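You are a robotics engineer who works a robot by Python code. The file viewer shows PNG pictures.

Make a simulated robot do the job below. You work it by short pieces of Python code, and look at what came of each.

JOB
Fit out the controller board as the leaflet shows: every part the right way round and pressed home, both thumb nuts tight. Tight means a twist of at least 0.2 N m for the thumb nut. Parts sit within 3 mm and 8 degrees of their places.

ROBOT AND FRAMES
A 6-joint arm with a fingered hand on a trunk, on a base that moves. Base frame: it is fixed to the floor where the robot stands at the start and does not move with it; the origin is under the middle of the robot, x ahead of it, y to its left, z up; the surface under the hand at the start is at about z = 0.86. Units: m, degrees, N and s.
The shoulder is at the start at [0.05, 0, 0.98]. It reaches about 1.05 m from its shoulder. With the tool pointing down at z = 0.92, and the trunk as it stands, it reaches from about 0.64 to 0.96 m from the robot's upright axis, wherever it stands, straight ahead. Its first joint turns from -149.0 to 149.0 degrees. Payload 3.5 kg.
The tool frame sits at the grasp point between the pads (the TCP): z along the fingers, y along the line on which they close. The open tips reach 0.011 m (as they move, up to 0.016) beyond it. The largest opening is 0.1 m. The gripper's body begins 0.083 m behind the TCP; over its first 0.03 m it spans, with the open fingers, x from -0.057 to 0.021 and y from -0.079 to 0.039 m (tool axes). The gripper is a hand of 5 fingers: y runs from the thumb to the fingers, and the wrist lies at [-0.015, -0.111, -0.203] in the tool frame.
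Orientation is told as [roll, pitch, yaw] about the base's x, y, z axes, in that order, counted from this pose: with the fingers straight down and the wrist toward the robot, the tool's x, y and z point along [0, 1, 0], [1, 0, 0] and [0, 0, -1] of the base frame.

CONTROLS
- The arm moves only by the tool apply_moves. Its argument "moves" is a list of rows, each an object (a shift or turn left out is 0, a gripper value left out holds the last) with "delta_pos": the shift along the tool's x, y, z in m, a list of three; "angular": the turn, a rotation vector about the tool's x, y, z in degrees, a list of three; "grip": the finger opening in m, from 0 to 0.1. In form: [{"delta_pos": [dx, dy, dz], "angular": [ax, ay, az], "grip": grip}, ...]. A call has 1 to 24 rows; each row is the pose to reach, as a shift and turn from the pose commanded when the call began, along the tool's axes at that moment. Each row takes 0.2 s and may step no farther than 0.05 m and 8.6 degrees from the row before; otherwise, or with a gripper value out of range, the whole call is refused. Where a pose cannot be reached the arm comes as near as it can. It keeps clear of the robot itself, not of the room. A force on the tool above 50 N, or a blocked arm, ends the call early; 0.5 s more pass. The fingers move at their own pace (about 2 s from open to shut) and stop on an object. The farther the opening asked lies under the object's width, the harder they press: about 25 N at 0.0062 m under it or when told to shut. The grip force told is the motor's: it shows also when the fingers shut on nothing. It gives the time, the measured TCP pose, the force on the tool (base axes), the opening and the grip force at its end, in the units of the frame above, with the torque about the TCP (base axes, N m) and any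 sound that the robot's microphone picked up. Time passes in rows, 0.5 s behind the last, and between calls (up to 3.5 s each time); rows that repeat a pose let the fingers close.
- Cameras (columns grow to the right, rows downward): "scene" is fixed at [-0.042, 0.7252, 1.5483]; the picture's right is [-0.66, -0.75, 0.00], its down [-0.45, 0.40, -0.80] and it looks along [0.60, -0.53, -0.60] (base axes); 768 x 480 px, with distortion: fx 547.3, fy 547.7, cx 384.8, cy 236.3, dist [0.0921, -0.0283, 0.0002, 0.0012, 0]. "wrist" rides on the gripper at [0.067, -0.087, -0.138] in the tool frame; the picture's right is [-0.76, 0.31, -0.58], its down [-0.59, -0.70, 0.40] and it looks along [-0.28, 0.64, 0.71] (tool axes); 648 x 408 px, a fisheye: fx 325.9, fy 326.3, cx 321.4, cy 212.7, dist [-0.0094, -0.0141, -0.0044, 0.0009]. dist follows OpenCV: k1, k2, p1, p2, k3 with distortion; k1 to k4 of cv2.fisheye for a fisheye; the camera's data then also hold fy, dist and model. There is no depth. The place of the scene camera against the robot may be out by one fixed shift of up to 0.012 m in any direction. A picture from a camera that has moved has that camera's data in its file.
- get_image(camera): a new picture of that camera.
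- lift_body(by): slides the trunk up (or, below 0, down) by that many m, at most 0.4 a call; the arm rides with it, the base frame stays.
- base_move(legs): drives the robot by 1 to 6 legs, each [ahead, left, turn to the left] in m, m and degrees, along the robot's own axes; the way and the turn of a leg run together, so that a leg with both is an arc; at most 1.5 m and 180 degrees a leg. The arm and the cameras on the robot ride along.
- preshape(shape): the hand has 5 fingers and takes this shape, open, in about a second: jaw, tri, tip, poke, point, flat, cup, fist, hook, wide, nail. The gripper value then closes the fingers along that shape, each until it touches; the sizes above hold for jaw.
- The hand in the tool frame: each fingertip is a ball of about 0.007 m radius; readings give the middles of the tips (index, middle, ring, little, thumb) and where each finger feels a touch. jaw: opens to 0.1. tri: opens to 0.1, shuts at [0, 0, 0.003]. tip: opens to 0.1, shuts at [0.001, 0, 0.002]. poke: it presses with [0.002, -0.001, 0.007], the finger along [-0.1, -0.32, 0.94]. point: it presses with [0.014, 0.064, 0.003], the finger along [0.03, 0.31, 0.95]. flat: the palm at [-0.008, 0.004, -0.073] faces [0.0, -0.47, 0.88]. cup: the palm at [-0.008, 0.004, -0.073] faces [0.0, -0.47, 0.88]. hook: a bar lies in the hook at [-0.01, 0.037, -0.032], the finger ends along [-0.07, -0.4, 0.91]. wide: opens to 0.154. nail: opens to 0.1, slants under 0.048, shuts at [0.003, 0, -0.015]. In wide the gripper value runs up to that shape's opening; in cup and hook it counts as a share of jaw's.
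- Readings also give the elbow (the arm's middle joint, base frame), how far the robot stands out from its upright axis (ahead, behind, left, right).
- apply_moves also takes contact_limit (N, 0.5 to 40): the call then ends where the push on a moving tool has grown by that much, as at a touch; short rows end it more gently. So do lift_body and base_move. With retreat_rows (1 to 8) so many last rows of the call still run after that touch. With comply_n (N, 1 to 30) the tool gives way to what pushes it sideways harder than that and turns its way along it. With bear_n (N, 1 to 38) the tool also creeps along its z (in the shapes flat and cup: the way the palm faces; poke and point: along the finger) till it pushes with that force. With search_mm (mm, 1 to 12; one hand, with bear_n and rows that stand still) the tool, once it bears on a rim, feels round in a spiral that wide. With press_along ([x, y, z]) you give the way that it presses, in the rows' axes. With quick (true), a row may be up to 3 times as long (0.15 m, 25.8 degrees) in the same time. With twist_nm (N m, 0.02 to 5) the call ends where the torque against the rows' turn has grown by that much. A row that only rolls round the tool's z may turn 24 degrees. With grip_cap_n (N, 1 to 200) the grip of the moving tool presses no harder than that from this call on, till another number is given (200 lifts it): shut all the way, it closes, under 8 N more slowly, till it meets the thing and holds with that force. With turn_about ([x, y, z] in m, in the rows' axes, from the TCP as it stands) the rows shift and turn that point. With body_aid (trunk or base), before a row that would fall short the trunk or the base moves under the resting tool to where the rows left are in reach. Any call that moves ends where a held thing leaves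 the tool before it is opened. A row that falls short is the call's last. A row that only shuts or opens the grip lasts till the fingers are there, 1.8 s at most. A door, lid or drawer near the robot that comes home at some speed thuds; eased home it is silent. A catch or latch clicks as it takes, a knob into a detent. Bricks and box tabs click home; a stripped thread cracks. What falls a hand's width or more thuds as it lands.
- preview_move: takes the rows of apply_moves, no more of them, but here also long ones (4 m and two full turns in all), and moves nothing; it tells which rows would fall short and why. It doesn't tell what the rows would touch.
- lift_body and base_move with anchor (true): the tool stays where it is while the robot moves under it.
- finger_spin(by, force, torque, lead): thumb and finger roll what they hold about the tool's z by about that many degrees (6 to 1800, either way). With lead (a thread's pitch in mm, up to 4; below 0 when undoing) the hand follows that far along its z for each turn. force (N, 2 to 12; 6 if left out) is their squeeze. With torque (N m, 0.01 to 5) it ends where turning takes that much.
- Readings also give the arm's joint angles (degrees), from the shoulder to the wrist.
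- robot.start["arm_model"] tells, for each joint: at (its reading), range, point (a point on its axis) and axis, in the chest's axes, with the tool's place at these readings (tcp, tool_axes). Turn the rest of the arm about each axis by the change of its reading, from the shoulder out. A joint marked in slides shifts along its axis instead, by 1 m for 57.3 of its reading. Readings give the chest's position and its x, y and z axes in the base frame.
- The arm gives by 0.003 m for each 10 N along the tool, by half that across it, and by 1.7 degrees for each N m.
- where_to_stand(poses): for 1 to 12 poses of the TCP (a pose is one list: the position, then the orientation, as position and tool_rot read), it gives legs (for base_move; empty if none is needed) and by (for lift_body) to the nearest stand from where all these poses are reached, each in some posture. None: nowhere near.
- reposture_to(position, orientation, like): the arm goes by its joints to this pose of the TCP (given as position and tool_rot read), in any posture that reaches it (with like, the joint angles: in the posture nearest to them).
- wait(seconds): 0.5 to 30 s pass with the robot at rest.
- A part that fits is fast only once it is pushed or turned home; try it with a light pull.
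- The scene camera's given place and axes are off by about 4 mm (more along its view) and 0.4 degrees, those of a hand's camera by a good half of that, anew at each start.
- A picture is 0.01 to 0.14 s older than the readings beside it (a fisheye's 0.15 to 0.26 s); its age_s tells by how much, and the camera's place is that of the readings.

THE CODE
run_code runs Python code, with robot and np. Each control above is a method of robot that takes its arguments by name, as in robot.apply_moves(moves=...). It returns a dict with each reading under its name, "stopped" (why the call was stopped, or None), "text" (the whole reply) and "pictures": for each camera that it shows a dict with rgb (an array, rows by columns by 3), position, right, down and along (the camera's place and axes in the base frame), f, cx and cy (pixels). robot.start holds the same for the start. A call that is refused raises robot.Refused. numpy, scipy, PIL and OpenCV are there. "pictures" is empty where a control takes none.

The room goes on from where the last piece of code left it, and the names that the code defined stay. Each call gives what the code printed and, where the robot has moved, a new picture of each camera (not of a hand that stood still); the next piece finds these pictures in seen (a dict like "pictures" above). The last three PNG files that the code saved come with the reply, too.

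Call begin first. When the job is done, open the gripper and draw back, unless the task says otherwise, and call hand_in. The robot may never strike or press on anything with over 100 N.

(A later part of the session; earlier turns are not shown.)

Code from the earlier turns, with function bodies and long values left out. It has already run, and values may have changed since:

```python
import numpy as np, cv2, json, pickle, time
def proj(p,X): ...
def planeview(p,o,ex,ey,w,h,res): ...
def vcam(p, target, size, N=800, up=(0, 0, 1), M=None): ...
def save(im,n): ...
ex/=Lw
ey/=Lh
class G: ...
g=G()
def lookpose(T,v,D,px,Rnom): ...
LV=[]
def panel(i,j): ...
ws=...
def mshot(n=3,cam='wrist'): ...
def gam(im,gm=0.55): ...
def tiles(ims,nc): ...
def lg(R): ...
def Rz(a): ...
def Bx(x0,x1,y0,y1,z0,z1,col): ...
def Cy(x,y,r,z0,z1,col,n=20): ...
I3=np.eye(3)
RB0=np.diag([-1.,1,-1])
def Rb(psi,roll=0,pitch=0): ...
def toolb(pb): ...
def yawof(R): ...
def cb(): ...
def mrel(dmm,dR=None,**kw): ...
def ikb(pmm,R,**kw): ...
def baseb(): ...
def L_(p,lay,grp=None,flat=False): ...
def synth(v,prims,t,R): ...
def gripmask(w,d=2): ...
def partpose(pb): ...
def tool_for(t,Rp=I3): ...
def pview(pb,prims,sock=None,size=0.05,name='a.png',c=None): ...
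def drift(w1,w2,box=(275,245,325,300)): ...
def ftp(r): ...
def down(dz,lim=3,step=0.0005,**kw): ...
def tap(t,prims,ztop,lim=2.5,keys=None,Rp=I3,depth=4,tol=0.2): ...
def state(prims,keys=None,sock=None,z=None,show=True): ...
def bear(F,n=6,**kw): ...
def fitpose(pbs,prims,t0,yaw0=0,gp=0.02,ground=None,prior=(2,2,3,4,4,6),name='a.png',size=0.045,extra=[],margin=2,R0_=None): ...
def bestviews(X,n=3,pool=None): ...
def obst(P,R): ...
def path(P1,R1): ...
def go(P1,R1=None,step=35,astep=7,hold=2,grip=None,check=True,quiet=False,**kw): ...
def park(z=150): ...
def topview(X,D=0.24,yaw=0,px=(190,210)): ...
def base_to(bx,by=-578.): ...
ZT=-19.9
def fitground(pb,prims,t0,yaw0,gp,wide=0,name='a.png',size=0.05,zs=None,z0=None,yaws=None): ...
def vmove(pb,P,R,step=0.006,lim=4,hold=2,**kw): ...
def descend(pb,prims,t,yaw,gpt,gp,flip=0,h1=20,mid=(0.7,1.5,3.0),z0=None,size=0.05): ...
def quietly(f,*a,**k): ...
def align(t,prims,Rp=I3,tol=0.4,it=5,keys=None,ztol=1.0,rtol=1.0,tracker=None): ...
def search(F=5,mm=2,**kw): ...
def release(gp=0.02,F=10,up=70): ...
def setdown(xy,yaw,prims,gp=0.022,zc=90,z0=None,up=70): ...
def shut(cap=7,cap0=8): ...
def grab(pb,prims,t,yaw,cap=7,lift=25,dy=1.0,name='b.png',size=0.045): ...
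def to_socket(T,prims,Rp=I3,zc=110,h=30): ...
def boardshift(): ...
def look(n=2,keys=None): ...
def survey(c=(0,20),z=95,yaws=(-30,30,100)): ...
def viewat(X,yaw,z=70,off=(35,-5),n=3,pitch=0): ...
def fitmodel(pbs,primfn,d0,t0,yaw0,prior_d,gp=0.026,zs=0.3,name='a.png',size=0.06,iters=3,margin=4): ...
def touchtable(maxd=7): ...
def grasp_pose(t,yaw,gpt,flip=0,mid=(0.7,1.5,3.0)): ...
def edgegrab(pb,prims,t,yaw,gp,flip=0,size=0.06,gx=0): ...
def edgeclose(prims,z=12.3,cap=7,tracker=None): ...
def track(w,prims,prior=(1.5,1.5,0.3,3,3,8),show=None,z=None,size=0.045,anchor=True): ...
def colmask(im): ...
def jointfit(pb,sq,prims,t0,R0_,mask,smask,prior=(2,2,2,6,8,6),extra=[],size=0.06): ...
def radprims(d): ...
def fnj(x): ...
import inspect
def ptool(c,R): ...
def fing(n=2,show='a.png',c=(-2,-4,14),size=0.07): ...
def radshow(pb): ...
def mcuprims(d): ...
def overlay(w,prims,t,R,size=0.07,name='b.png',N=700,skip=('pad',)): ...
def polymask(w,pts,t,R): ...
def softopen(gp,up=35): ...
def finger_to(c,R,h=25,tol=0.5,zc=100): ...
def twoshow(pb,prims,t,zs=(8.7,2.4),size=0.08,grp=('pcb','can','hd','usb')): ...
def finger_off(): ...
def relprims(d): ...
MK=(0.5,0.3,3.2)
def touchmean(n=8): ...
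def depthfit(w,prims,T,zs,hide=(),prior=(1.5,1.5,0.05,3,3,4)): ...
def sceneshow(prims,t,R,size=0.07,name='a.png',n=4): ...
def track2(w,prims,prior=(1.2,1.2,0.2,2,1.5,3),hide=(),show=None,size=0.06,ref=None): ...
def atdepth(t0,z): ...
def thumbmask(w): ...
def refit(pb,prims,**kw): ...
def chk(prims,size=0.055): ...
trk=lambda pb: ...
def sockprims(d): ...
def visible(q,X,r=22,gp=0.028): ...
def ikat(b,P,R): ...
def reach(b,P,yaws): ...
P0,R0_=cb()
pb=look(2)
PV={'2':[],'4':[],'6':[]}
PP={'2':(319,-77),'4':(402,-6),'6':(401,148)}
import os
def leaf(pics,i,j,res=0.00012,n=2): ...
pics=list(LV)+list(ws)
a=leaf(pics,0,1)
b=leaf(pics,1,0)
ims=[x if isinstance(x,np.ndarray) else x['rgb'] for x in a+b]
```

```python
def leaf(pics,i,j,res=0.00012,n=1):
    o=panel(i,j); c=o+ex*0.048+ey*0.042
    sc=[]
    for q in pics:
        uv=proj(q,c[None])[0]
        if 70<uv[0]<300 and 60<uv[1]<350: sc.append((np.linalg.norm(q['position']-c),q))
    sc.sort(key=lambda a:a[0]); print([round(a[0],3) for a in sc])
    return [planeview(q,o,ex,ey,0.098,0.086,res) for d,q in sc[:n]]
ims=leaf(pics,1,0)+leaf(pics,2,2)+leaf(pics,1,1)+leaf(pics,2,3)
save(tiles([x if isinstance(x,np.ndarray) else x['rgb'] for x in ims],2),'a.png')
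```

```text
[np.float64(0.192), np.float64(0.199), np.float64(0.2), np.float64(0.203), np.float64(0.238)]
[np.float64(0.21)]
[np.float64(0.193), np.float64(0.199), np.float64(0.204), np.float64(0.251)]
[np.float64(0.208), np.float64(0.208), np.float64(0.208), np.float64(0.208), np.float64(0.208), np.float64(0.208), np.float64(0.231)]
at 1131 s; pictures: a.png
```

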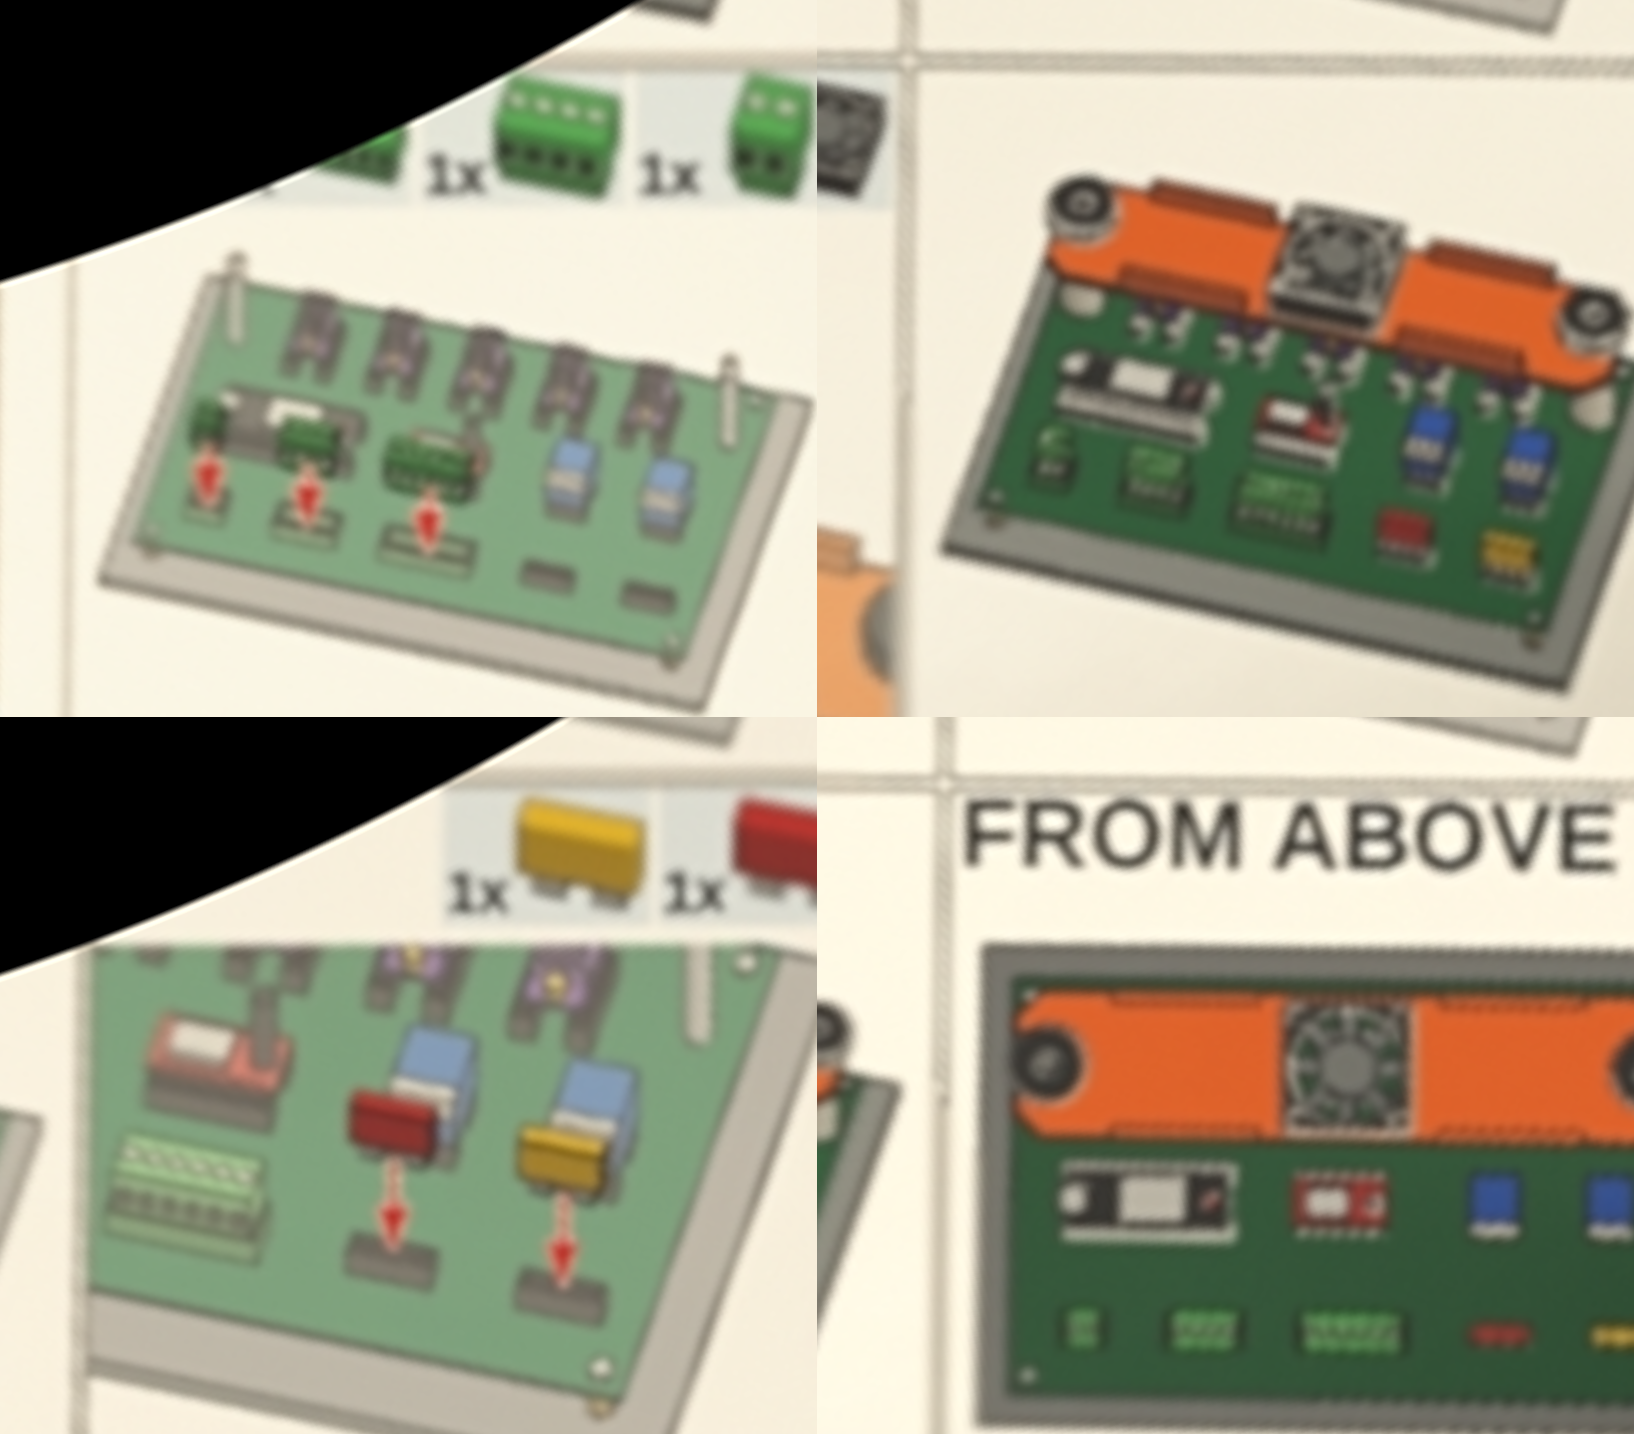

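```python
def plugprims(d,n,holes=False):
    eL,W,h0,h1,et,tw,ty,sy,sr=d; L=n*2.54+eL; Lt=n*2.54+et
    P=[L_(Bx(-Lt,Lt,ty-tw,ty+tw,0,h0,(70,140,70)),0,'tongue'),L_(Bx(-L,L,-W,W,h0,h1,(110,200,110)),1,'body')]
    for k in range(n):
        x=(k-(n-1)/2)*5.08; P.append(L_(Cy(x,sy,sr,h1,h1+0.15,(240,240,230),n=10),2,'screw',True))
        if holes: P.append(L_(Bx(x-1.5,x+1.5,-W-0.1,-W,h0+holes-1.8,h0+holes+1.8,(20,30,20)),2,'hole',True))
    return P
PX={}; d0=[0.3,6,7,19,-0.3,3.4,0,0,1.8]
for k,y0,sel,xy in (('6',161,[0,1,2],(399,148)),('4',-122,[0,1],(403,-6)),('2',158,[1,2],(317,-73))):
    n=int(k)
    t_,yw=fitground(PV[k][sel[-1]],plugprims(d0,n),xy,y0,0.028,wide=6,name=None)
    x=fitmodel([PV[k][i] for i in sel],lambda d:plugprims(d,n),d0,[t_[0],t_[1],ZT],yw,[1,1,2,2,1,1,0.7,0.7,0.4] if k=='6' else [0.1]*9,gp=0.028,size=0.055,name={'6':'a.png','4':'b.png','2':'c.png'}[k],iters=4); PX[k]=x
    if k=='6': d0=x[4:]
```

```text
ground pose [404.69 143.42 -16.86] yaw 162.2 sd [0.02 0.21 0.32 0.14] [6.9] reading
pose [404.61 143.31 -20.18 162.12] dims [ 0.38  6.03  7.99 19.27 -0.19  3.29  0.   -0.17  1.98] sd [0.04 0.02 0.28 0.21 0.12 0.13 0.13 0.03 0.02] [7.1 5.7 5.9]
ground pose [405.31  -3.61 -19.13] yaw -119.2 sd [0.12 0.3  0.48 0.25] [6.4] reading
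pose [ 405.37   -3.61  -19.83 -119.4 ] dims [ 0.51  6.01  7.97 19.18 -0.47  3.19 -0.09 -0.25  1.97] sd [0.05 0.03 0.1  0.09 0.08 0.08 0.08 0.04 0.02] [6.5 6.6]
ground pose [310.63 -75.21 -18.92] yaw 157.9 sd [0.4  0.14 0.59 0.49] [7.1] reading
pose [310.62 -75.2  -19.95 157.16] dims [ 0.42  5.94  7.84 19.29 -0.24  3.33 -0.16 -0.11  2.02] sd [0.04 0.04 0.09 0.08 0.08 0.08 0.08 0.05 0.04] [6.9 6.8]
at 1131 s; pictures: a.png, b.png, c.png
```

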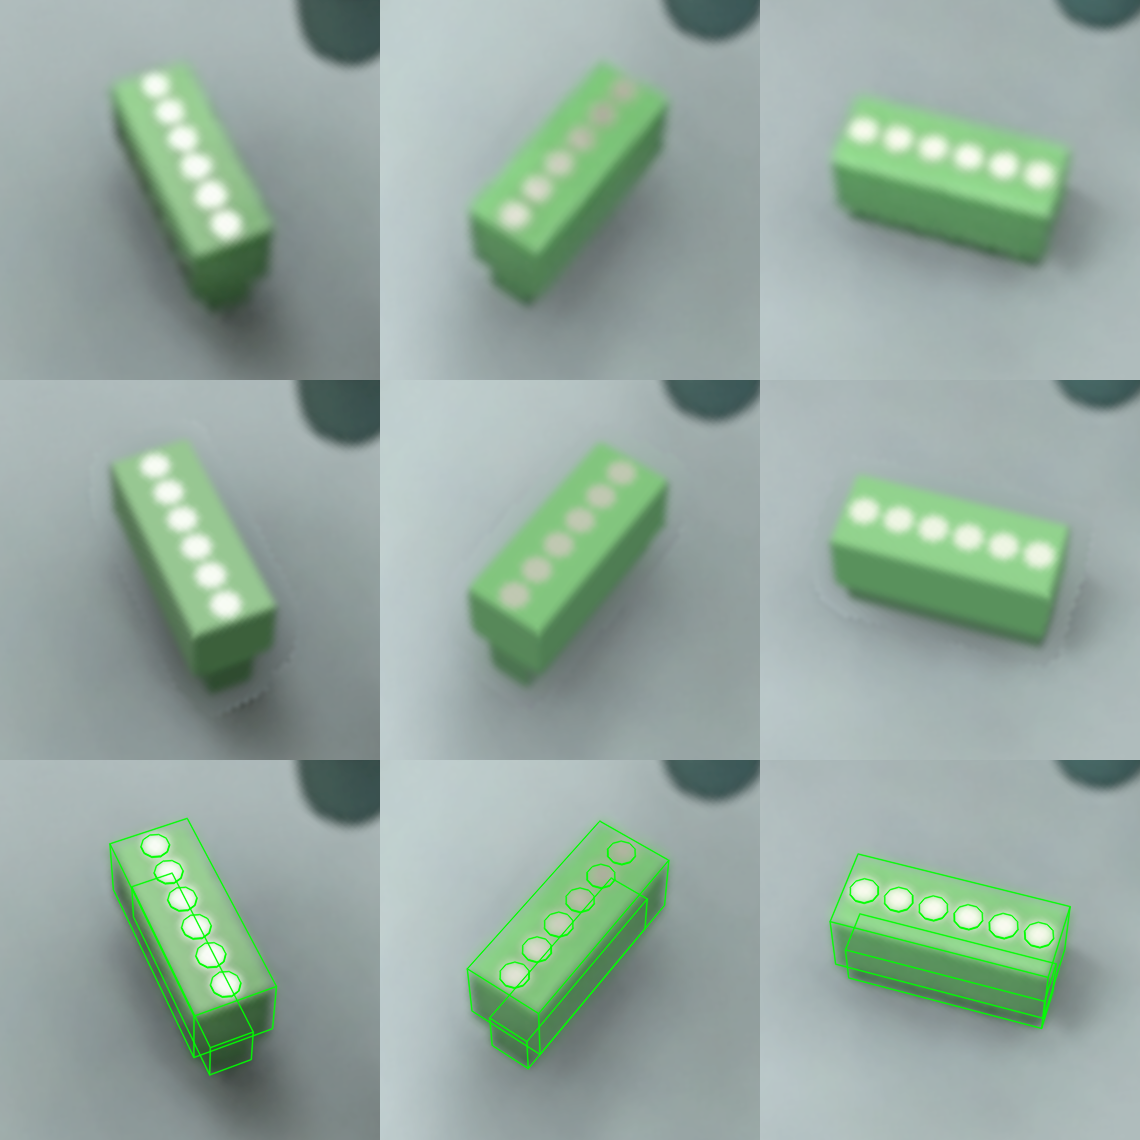

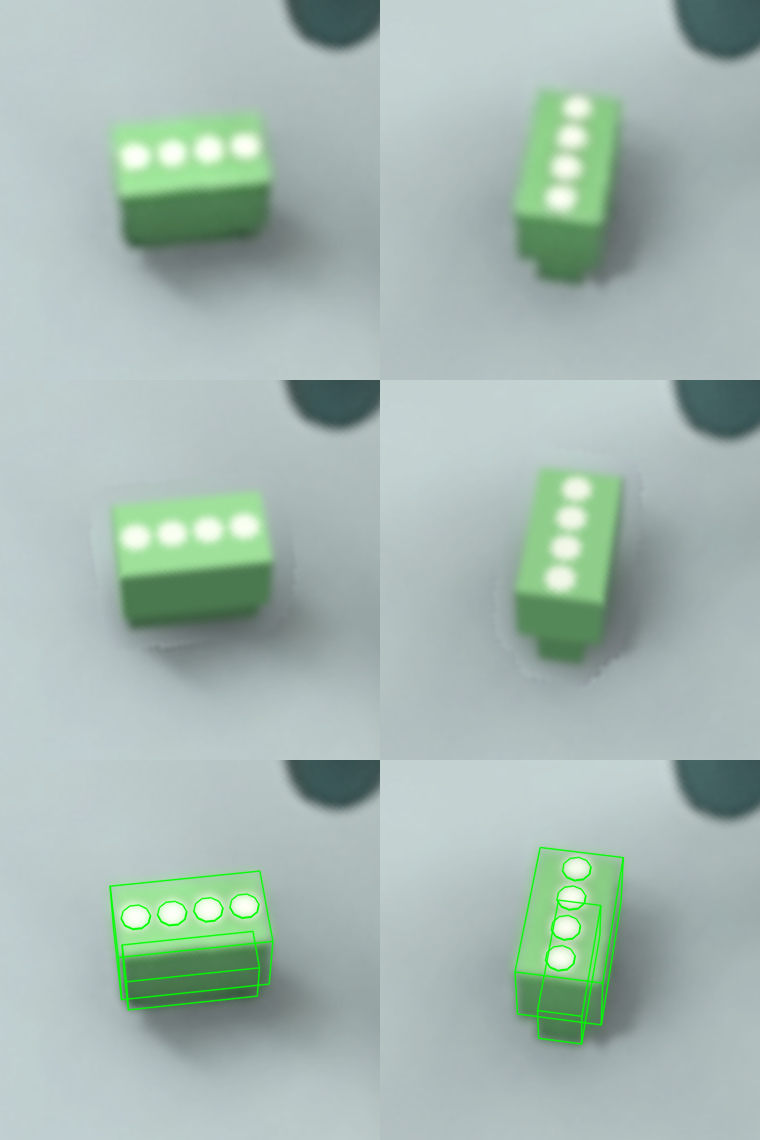

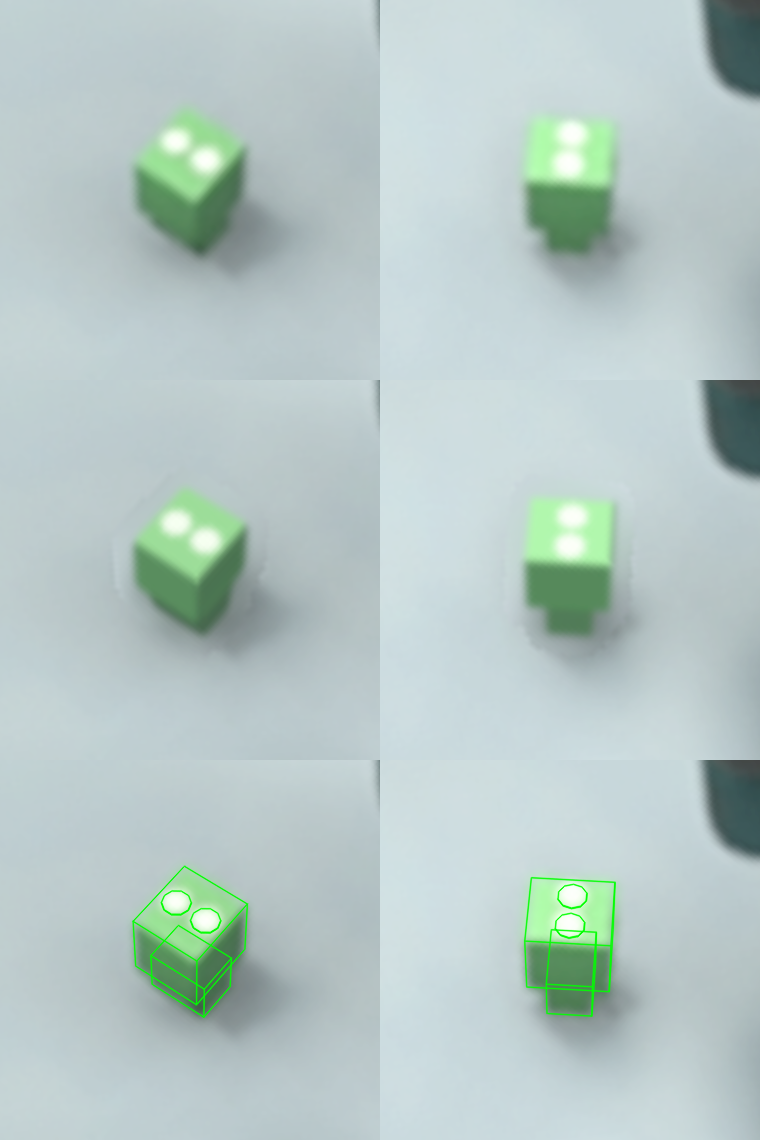

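```python
dp=[0.42,5.98,7.95,19.25,-0.3,3.3,0,-0.1,2.0]
PLG={n:plugprims(dp,n,holes=5) for n in (2,4,6)}
def feel(xy,R,gp=None):
    go([xy[0],xy[1],ZT+30],R,quiet=True,grip=gp); go([xy[0],xy[1],ZT+17],R,quiet=True,step=5,hold=1)
    r=down(9,lim=1.5,step=0.0005); r=bear(1.5,4); P,Rr=cb(); tc=[a for a in r['touch'] if a]
    zt=min((P+Rr@(np.array(a)*1e3))[2] for a in tc); print('table at',round(zt,2),tc)
    mrel([0,0,30],step=0.01,quiet=True,hold=0); return zt
P0,R0_=cb(); go([P0[0],P0[1]-30,70],R0_,quiet=True,hold=0,check=False)
go([370,40,70],Rb(-60),quiet=True,hold=0)
t=np.array([310.6,-75.2,ZT]); yaw=157.2
P,R=grasp_pose(t,yaw,[0,0,15.3],-270,mid=MK); print(yawof(R),ikb(P,R))
q=P+R@[28,0,0]
go([q[0],q[1],60],R,quiet=True,hold=0,grip=0.021)
zt=feel(q,R)
go(P+[0,0,40],R,quiet=True)
pb=look(3); t,yaw=fitground(pb,PLG[2],t,yaw,0.021,z0=zt,zs=0.1,wide=4)
```

```text
-112.80000000000003 {'yaw': -23.4, 'el': -12.2, 'L': 0.533, 'bend': 79.9, 'ok': True}
stopped: stopped in row 11: the force on the tool changed by as much as was asked; the commanded po
t=1142.2 idx [ 0.2 16.4  4.4] th [  0.2 -18.9   3.6] gf 0.0 touch None F [1.0, -0.1, 0.7] Fb [0.4 0.9 0.7] []
bear 1.5 t=1143.2 idx [ 0.2 16.4  4.4] th [  0.3 -17.9   3. ] gf 0.1 touch [None, [4.2, -21.1, 12.1]] F [0.6, 0.8, 2.4] mean [0.3, 0.49, 1.76] | []
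table at -19.16 [[0.0042, -0.0211, 0.0121]]
ground pose [311.29 -75.98 -19.16] yaw 157.9 sd [0.07 0.08 0.1  0.86] [5.4] reading
at 1145 s; pictures: scene, wrist, a.png
```

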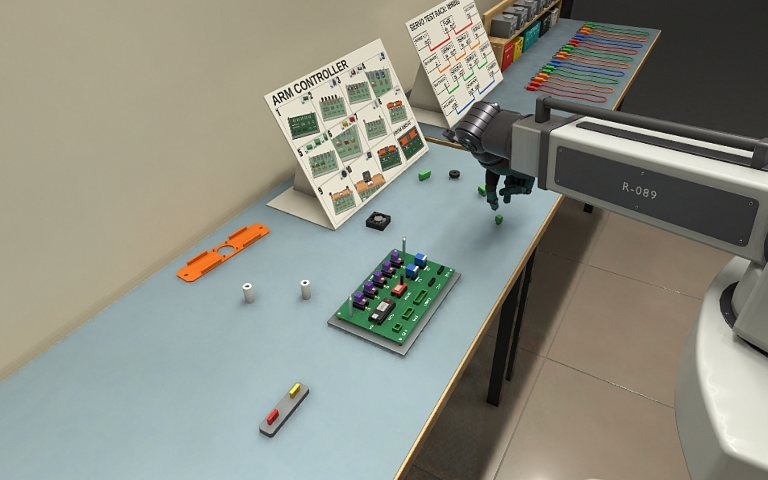

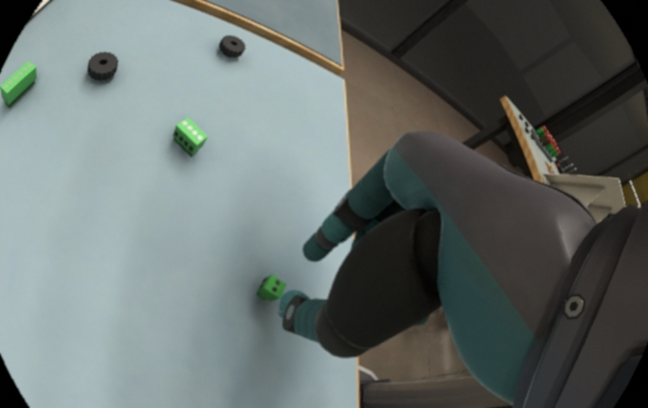

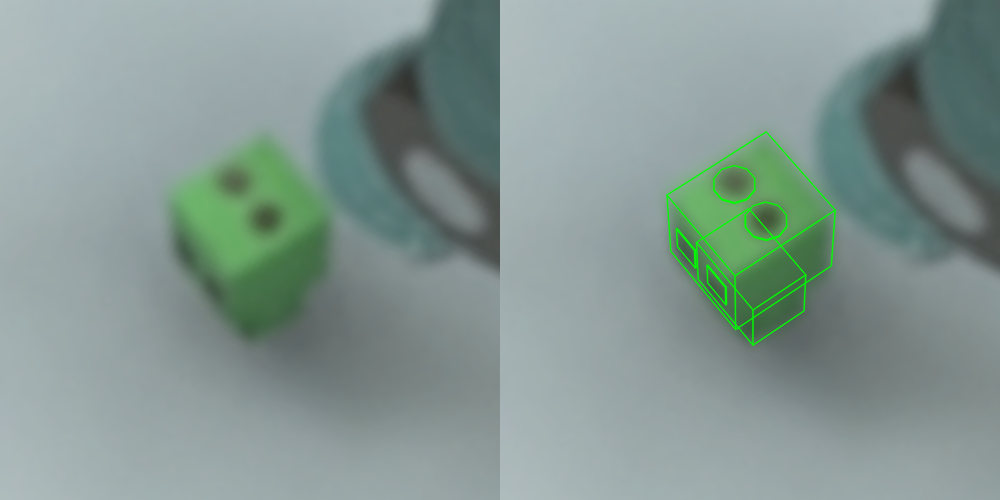

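```python
def approach(prims,t,yaw,gpt,gp,flip,zt,mid=(0.5,0.0,3.2),hs=(20,0),size=0.05,tol=0.5):
    pb=look(2); zs=0.1
    z0=lambda pb: ZT if pb['ok'] and zt is None else (zt if zt is not None else ZT)
    t,yaw=fitground(pb,prims,t,yaw,gp,z0=z0(pb),zs=zs,name=None)
    for h in hs:
        P,R=grasp_pose(t,yaw,gpt,flip,mid); r=vmove(pb,P+[0,0,h],R,step=0.003 if h==0 else 0.008,lim=2.5)
        if r['stopped']: print('TOUCH on the way down',ftp(r)); break
        pb=look(3); t,yaw=fitground(pb,prims,t,yaw,gp,z0=z0(pb),zs=zs,name=None)
    for i in range(3):
        P,R=grasp_pose(t,yaw,gpt,flip,mid); p,Rt=toolb(pb); d=P-p*1e3
        if abs(d[:2]).max()<tol and abs(d[2])<0.8 or r['stopped']: break
        r=mrel(d*0.8,hold=3,quiet=True,contact_limit=2.5); pb=look(3); t,yaw=fitground(pb,prims,t,yaw,gp,z0=z0(pb),zs=zs,name=None)
    t,yaw=fitground(pb,prims,t,yaw,gp,z0=z0(pb),zs=zs,size=size)
    P,R=grasp_pose(t,yaw,gpt,flip,mid); p,Rt=toolb(pb); print('left to go (tool axes)',(Rt.T@(P-p*1e3)).round(2),lg(R@Rt.T).round(1),ftp(g.r))
    return pb,t,yaw
pb,t,yaw=approach(PLG[2],t,yaw,[0,0,15.3],0.021,-270,zt)
```

```text
ground pose [311.29 -75.99 -19.16] yaw 158.0 sd [0.06 0.08 0.1  0.84] [5.6] reading
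ground pose [309.72 -75.95 -19.16] yaw 156.9 sd [0.08 0.1  0.1  0.89] [4.1] reading
ground pose [310.94 -76.35 -19.15] yaw 156.6 sd [0.14 0.12 0.1  0.94] [6.] reading
ground pose [311.4  -76.59 -19.16] yaw 157.1 sd [0.13 0.11 0.1  0.9 ] [5.] reading
ground pose [311.4  -76.6  -19.16] yaw 157.1 sd [0.13 0.11 0.1  0.9 ] [5.] reading
left to go (tool axes) [-0.05 -0.15 -0.67] [ 0.2 -0.1  0.2] t=1149.5 idx [ 0.2 16.4  4.4] th [ -1.9 -18.9   3. ] gf 0.0 touch None F [0.7, -0.1, -0.3]
at 1150 s; pictures: scene, wrist, a.png
```

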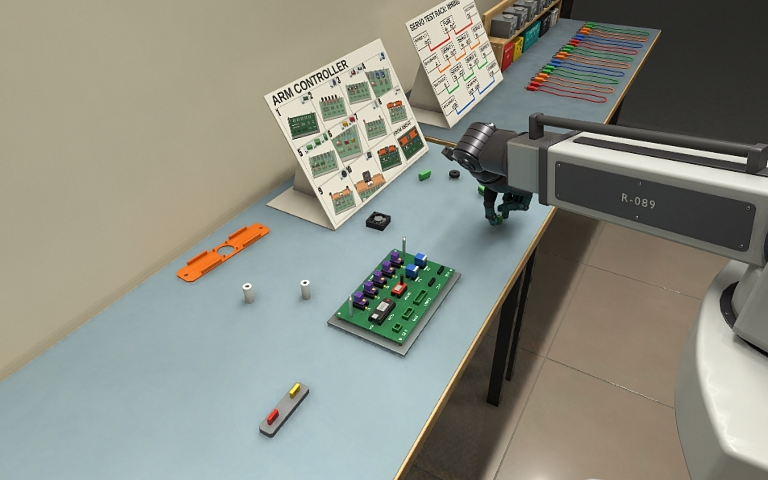

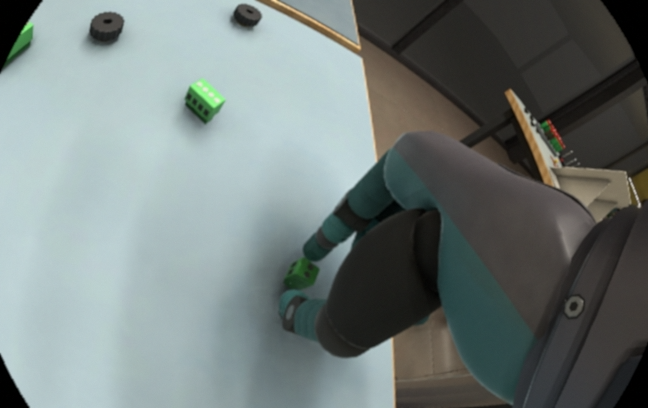

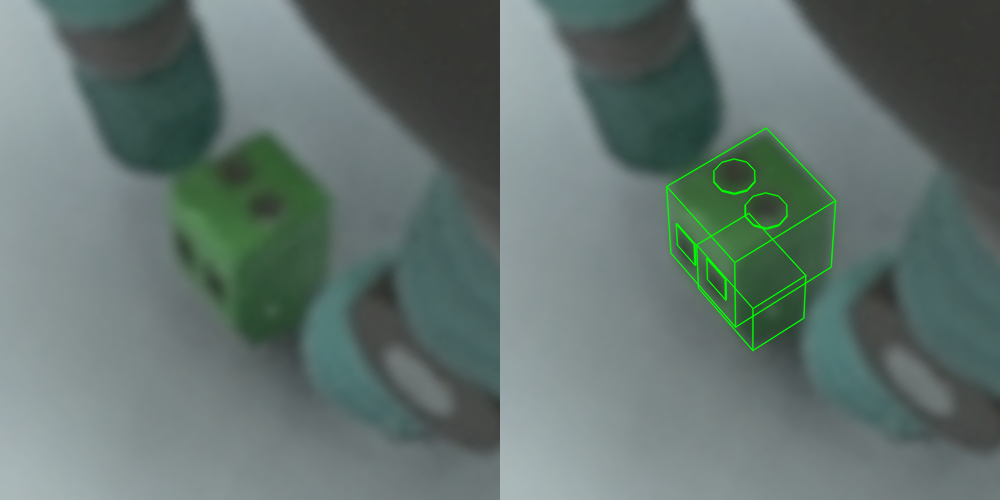

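```python
def grab2(pb,prims,t,yaw,cap=7,lift=15,size=0.045,hide=(),prior=(1.5,1.5,0.3,4,4,5)):
    p,Rt=toolb(pb); g.tH=Rt.T@(np.array(t)-p*1e3); g.RH=Rt.T@Rz(yaw); print('tH at table',g.tH.round(2),lg(g.RH@RB0).round(1))
    shut(cap)
    r=mrel([0,0,lift],step=0.004,hold=2,quiet=True); print(ftp(r),r['stopped'])
    T=touchmean(6); w=mshot(3); g.mask=thumbmask(w)
    t0=g.tH.copy(); t0[1]=T.mean(0)[1]; g.ref=(t0,g.RH.copy())
    track2(w,prims,prior=prior,hide=hide,show='b.png',size=size); print('pinch in part',(g.RH.T@(T.mean(0)-g.tH)).round(2))
    g.ref=(g.tH.copy(),g.RH.copy()); return w,T
w,T=grab2(pb,PLG[2],t,yaw)
```

```text
tH at table [ 0.51  0.13 17.83] [-0.7  1.  89.8]
t=1151.2 idx [ 1.3 13.3  3.3] th [ 0.2 -7.5  3.4] gf 8.4 touch [[0.9, 8.3, 2.8], [0.1, -2.3, 3.2]] F [1.1, -0.7, 0.5]
t=1152.1 idx [ 0.5 12.4  2.8] th [ 0.1 -8.9  2.5] gf 7.3 touch [[0.7, 8.2, 3.7], [0.9, -3.2, 2.7]] F [-0.8, 0.0, -0.1]
t=1153.5 idx [ 0.5 12.4  2.8] th [ 0.1 -8.9  2.5] gf 6.7 touch [[1.2, 8.5, 2.8], [-0.6, -3.5, 2.3]] F [-0.4, 0.3, -0.4] None
touch [[0.88, 8.07, 3.0], [-0.23, -2.85, 3.18]] sd 0.41 mid [0.32 2.61 3.09] tips mid [0.3  1.75 2.65]
held dx [-0.29 -0.05  0.12  5.52  1.25 -3.27] sd [0.13 0.23 0.28 1.4  0.55 0.73] e [6.6] t [ 0.51  1.12 17.88] rot vs nominal [ 4.7 -2.3 86.5]
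pinch in part [-0.32 -0.15 14.86]
at 1157 s; pictures: scene, wrist, b.png
```

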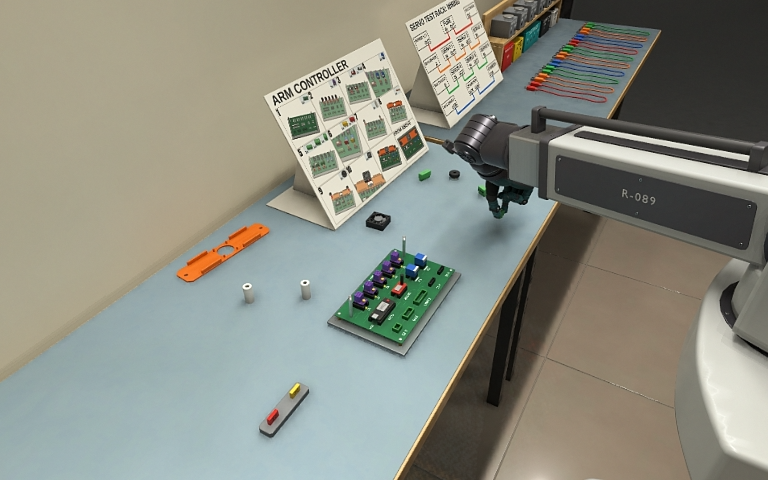

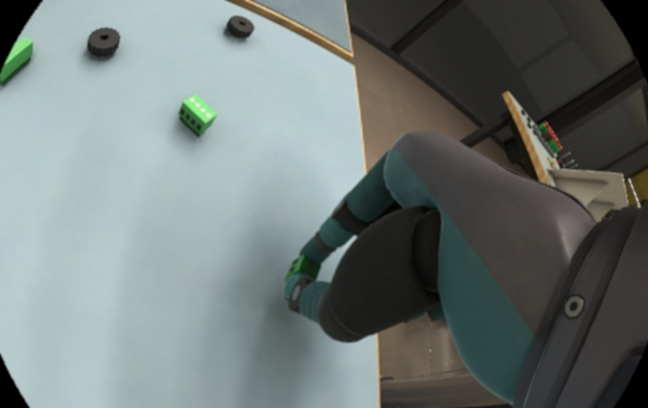

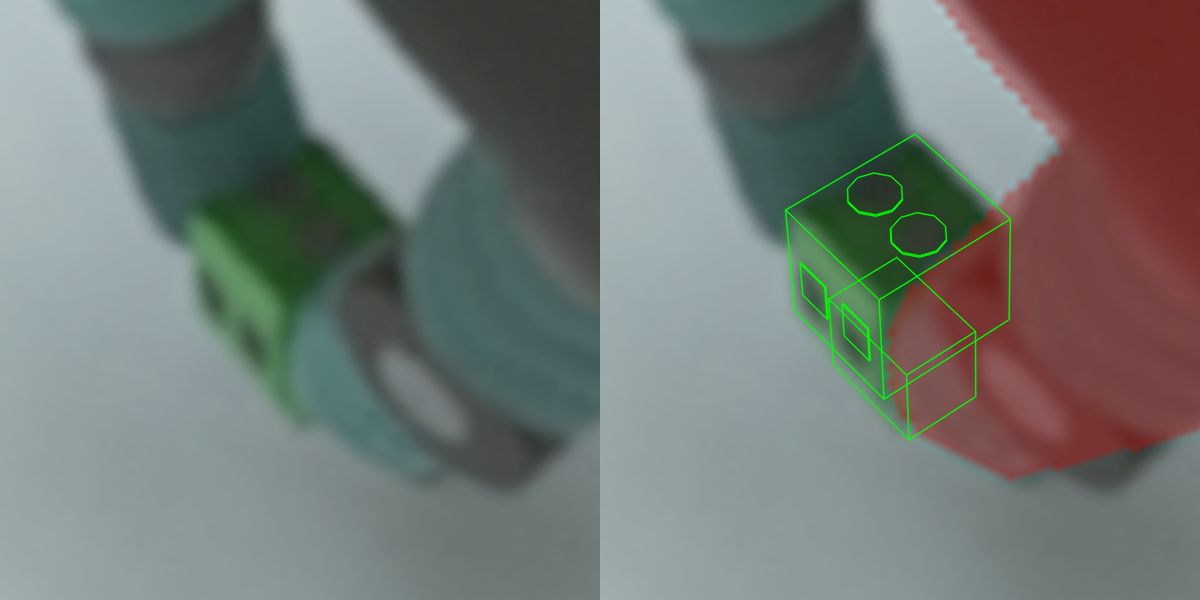

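```python
P0,R0_=cb(); go([P0[0],P0[1],70],R0_,quiet=True,hold=0,check=False)
go([290,40,80],Rb(-90,pitch=1),quiet=True,hold=0)
WS=[]
for y_ in (-30,30,90):
    go([290,40,80],Rb(y_,pitch=1),quiet=True,hold=2); w=mshot(3); WS.append(w); print(ftp(g.r))
    track2(w,PLG[2],prior=(1,1,0.1,4,4,5),show='b.png' if y_==90 else 'c.png',size=0.04)
```

```text
resync [ 3.4  0.6 -2.3]
t=1161.4 idx [ 0.5 12.4  2.8] th [ 0.1 -8.9  2.5] gf 7.2 touch [[0.9, 8.4, 2.9], [0.0, -2.6, 2.5]] F [-0.7, -0.9, 0.5]
held dx [ 0.11 -0.41 -0.01  1.07 -1.15  3.69] sd [0.06 0.09 0.1  0.92 0.57 0.06] e [15.3] t [ 0.33  0.43 17.86] rot vs nominal [ 4.8 -3.9 90.2]
t=1163.8 idx [ 1.2 12.6  2.6] th [ 1.4 -8.5  2. ] gf 6.9 touch [[0.9, 9.1, 3.5], [0.8, -1.8, 3.2]] F [0.0, -0.3, 0.4]
held dx [ 0.19  1.1  -0.01 -0.39 -1.14  4.91] sd [0.06 0.09 0.1  0.78 0.46 0.73] e [15.] t [ 0.4   2.31 17.87] rot vs nominal [ 3.6 -2.8 91.5]
t=1166.1 idx [ 1.2 12.6  2.6] th [-0.1 -7.7  2.9] gf 6.5 touch [[1.4, 7.6, 2.8], [-0.3, -2.5, 3.7]] F [0.2, -0.2, 0.6]
held dx [ 0.2   0.28  0.01  1.23 -0.77  3.11] sd [0.06 0.11 0.1  1.   0.03 0.61] e [11.] t [ 0.52  1.08 17.88] rot vs nominal [ 5.2 -3.8 89.6]
at 1166 s; pictures: scene, wrist, c.png, b.png
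```

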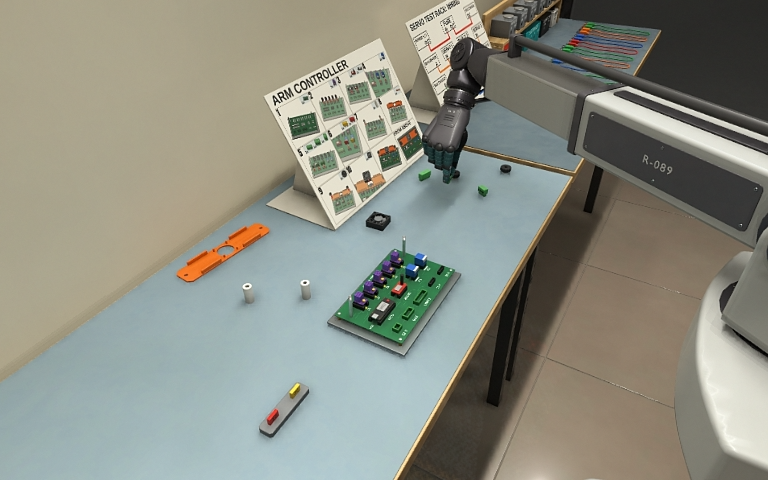

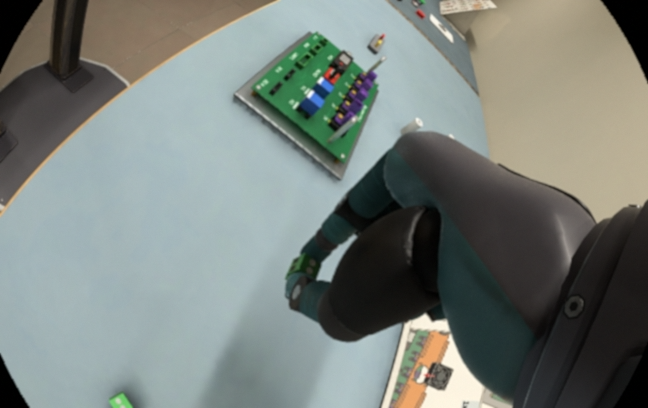

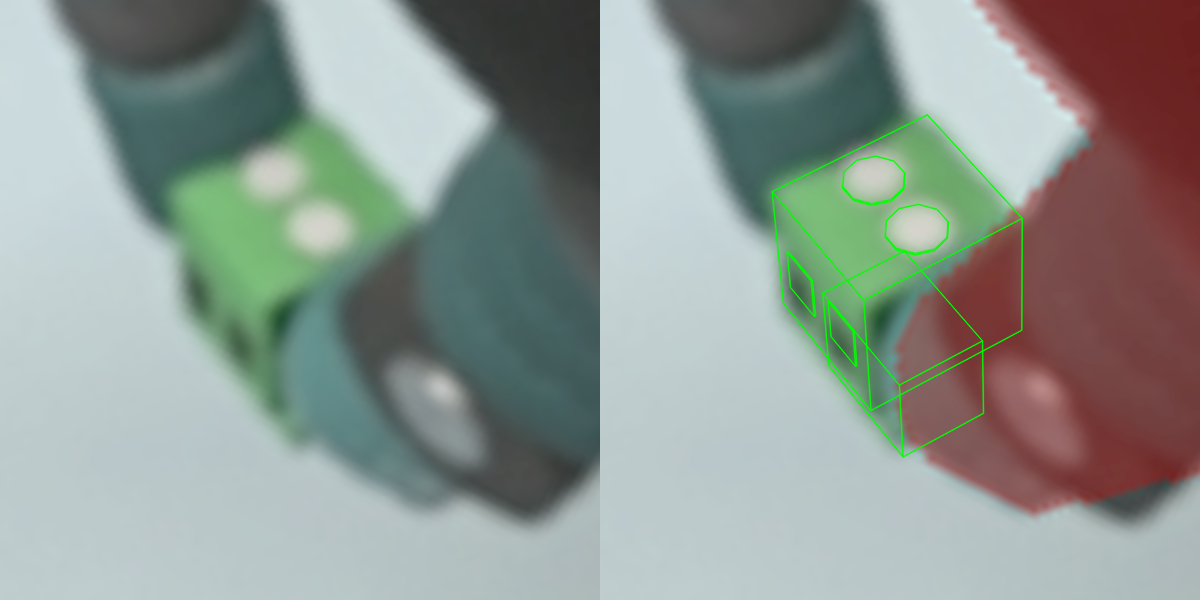

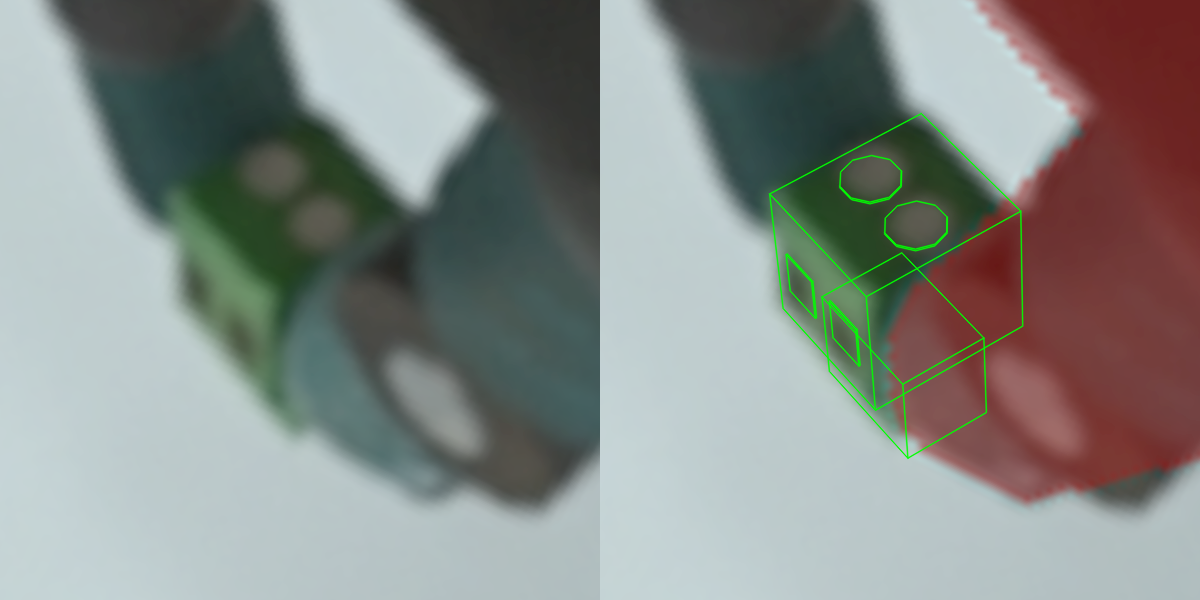

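```python
g.ref=(g.tH.copy(),g.RH.copy())
T2=np.array([-83.2,-44.45,7.4]); T4=np.array([-44.7,-44.48,7.4]); T6=np.array([1.9,-44.54,7.4])
print(ikb(*tool_for(T2)))
to_socket(T2,PLG[2],zc=100,h=25)
trk=lambda pb:track2(pb,PLG[2],prior=(1.0,1.2,0.05,1.2,1.2,3))
pb=look(3); print(pb['ok']); track2(pb,PLG[2],prior=(1.0,1.2,0.05,1.2,1.2,3),show='b.png',size=0.04); print(partpose(pb)[0])
P,R=tool_for(T2+[0,0,6],I3); r=vmove(pb,P,R,step=0.004); print(r['stopped'],ftp(r))
pb=align(T2+[0,0,2],PLG[2],tol=0.35,it=6,tracker=trk,rtol=1.5)
pview(pb,PLG[2],None,size=0.05); print(ftp(g.r))
```

```text
{'yaw': -6.1, 'el': -11.3, 'L': 0.506, 'bend': 84.8, 'ok': True}
at [-83.3 -45.1  50.6] yaw 89.2 F [0.1, -0.2, 0.7] gf 6.1
True
held dx [-0.03  0.02  0.01  1.03 -0.67  0.45] sd [0.05 0.11 0.05 0.86 0.5  0.67] e [9.5] t [ 0.31  0.83 17.89] rot vs nominal [ 5.5 -5.1 90.1]
[-85.8766 -45.8945  32.1744]
None t=1172.5 idx [ 1.2 12.6  2.6] th [-0.1 -7.7  2.9] gf 6.7 touch [[0.3, 8.9, 3.3], [-0.2, -3.0, 2.4]] F [-0.4, -0.3, 0.7]
 part err [-0.01  0.5  -4.09] [ 1.4 -0.4 -4.3] | in hand [ 0.7  1.  17.9] [ 6.6 -3.3 85.9]
 part err [ 0.81 -0.22 -0.1 ] [ 1.3 -0.6 -0.4] | in hand [ 1.   1.4 17.9] [ 6.9 -2.3 85.8]
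 part err [0.08 0.57 0.93] [ 3.7 -0.2 -0.6] | in hand [ 1.4  1.  17.8] [ 9.1 -0.8 85.6]
Traceback (most recent call last):
  File "code169", line 9, in <module>
    pb=align(T2+[0,0,2],PLG[2],tol=0.35,it=6,tracker=trk,rtol=1.5)
  File "code51", line 15, in align
    P,R=tool_for(t,Rp); r=mrel(P-p*1e3,dr,hold=3,quiet=True,step=0.005,contact_limit=4)
                          ~~~~^^^^^^^^^^^^^^^^^^^^^^^^^^^^^^^^^^^^^^^^^^^^^^^^^^^^^^^^^
  File "code26", line 5, in mb
    if not k['ok'] and not force: raise RuntimeError('out of reach %s'%k)
                                  ^^^^^^^^^^^^^^^^^^^^^^^^^^^^^^^^^^^^^^^
RuntimeError: out of reach {'yaw': -7.2, 'el': -11.7, 'L': 0.484, 'bend': 79.8, 'ok': False}
at 1175 s; pictures: scene, wrist, b.png
```

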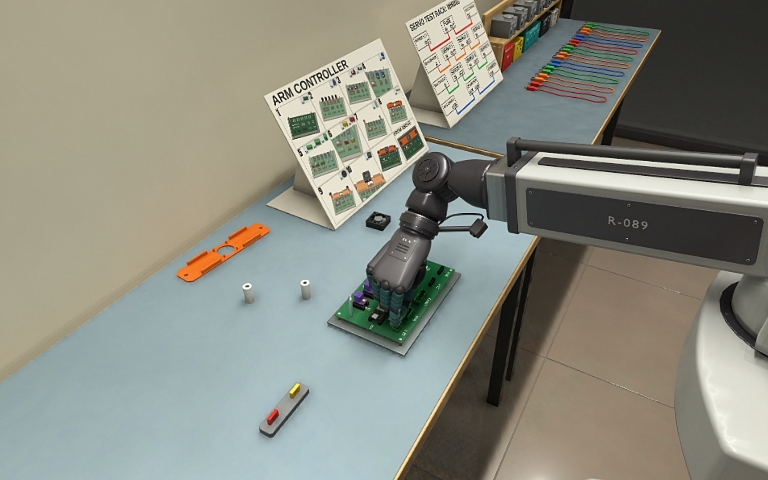

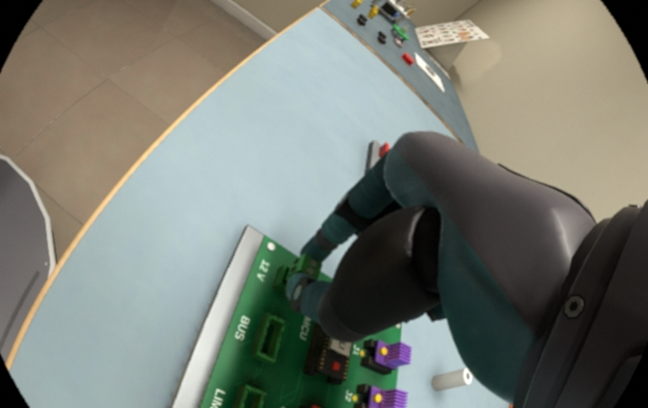

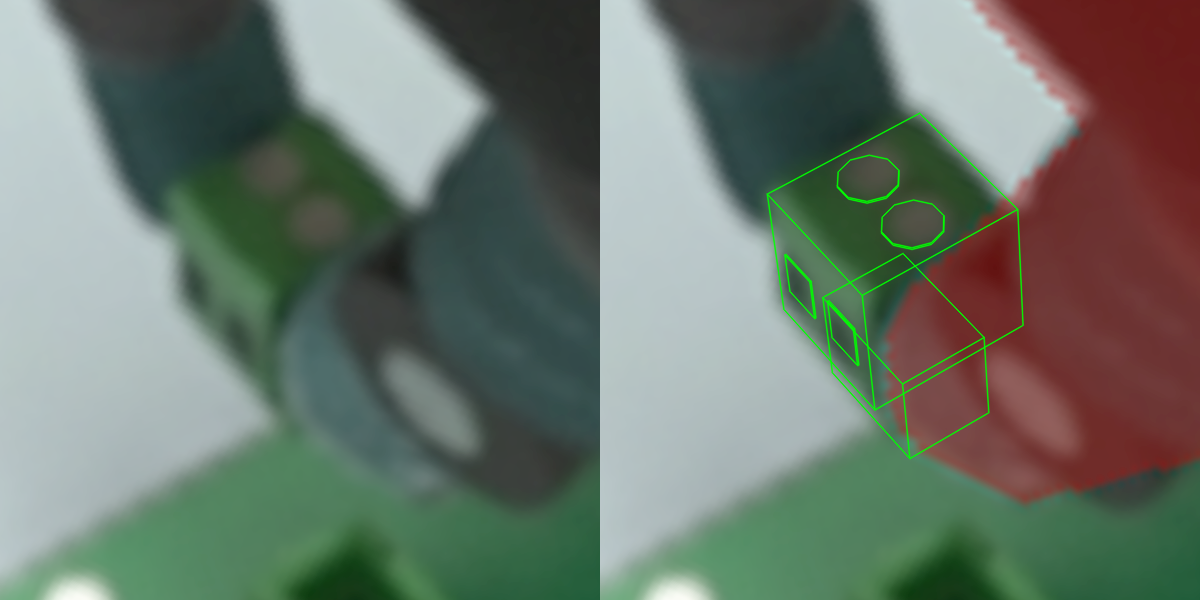

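```python
pb=look(3); print(ftp(g.r))
track2(pb,PLG[2],prior=(1.0,1.2,0.05,0.2,0.2,0.3),show='b.png',size=0.04); tp,Rq=partpose(pb); print(tp,lg(Rq))
```

```text
t=1174.5 idx [ 1.2 12.6  2.6] th [-0.1 -7.7  2.9] gf 6.7 touch [[1.1, 8.2, 2.9], [0.1, -2.8, 3.0]] F [-0.4, -0.7, -1.3]
held dx [-0.37  0.29 -0.    0.    0.14 -0.1 ] sd [0.06 0.12 0.05 0.2  0.19 0.29] e [10.] t [ 0.19  1.37 17.88] rot vs nominal [ 5.3 -3.7 89.5]
[-83.5372 -43.7911   8.4812] [ 0.4125  0.7736 -3.3963]
at 1175 s; pictures: b.png
```

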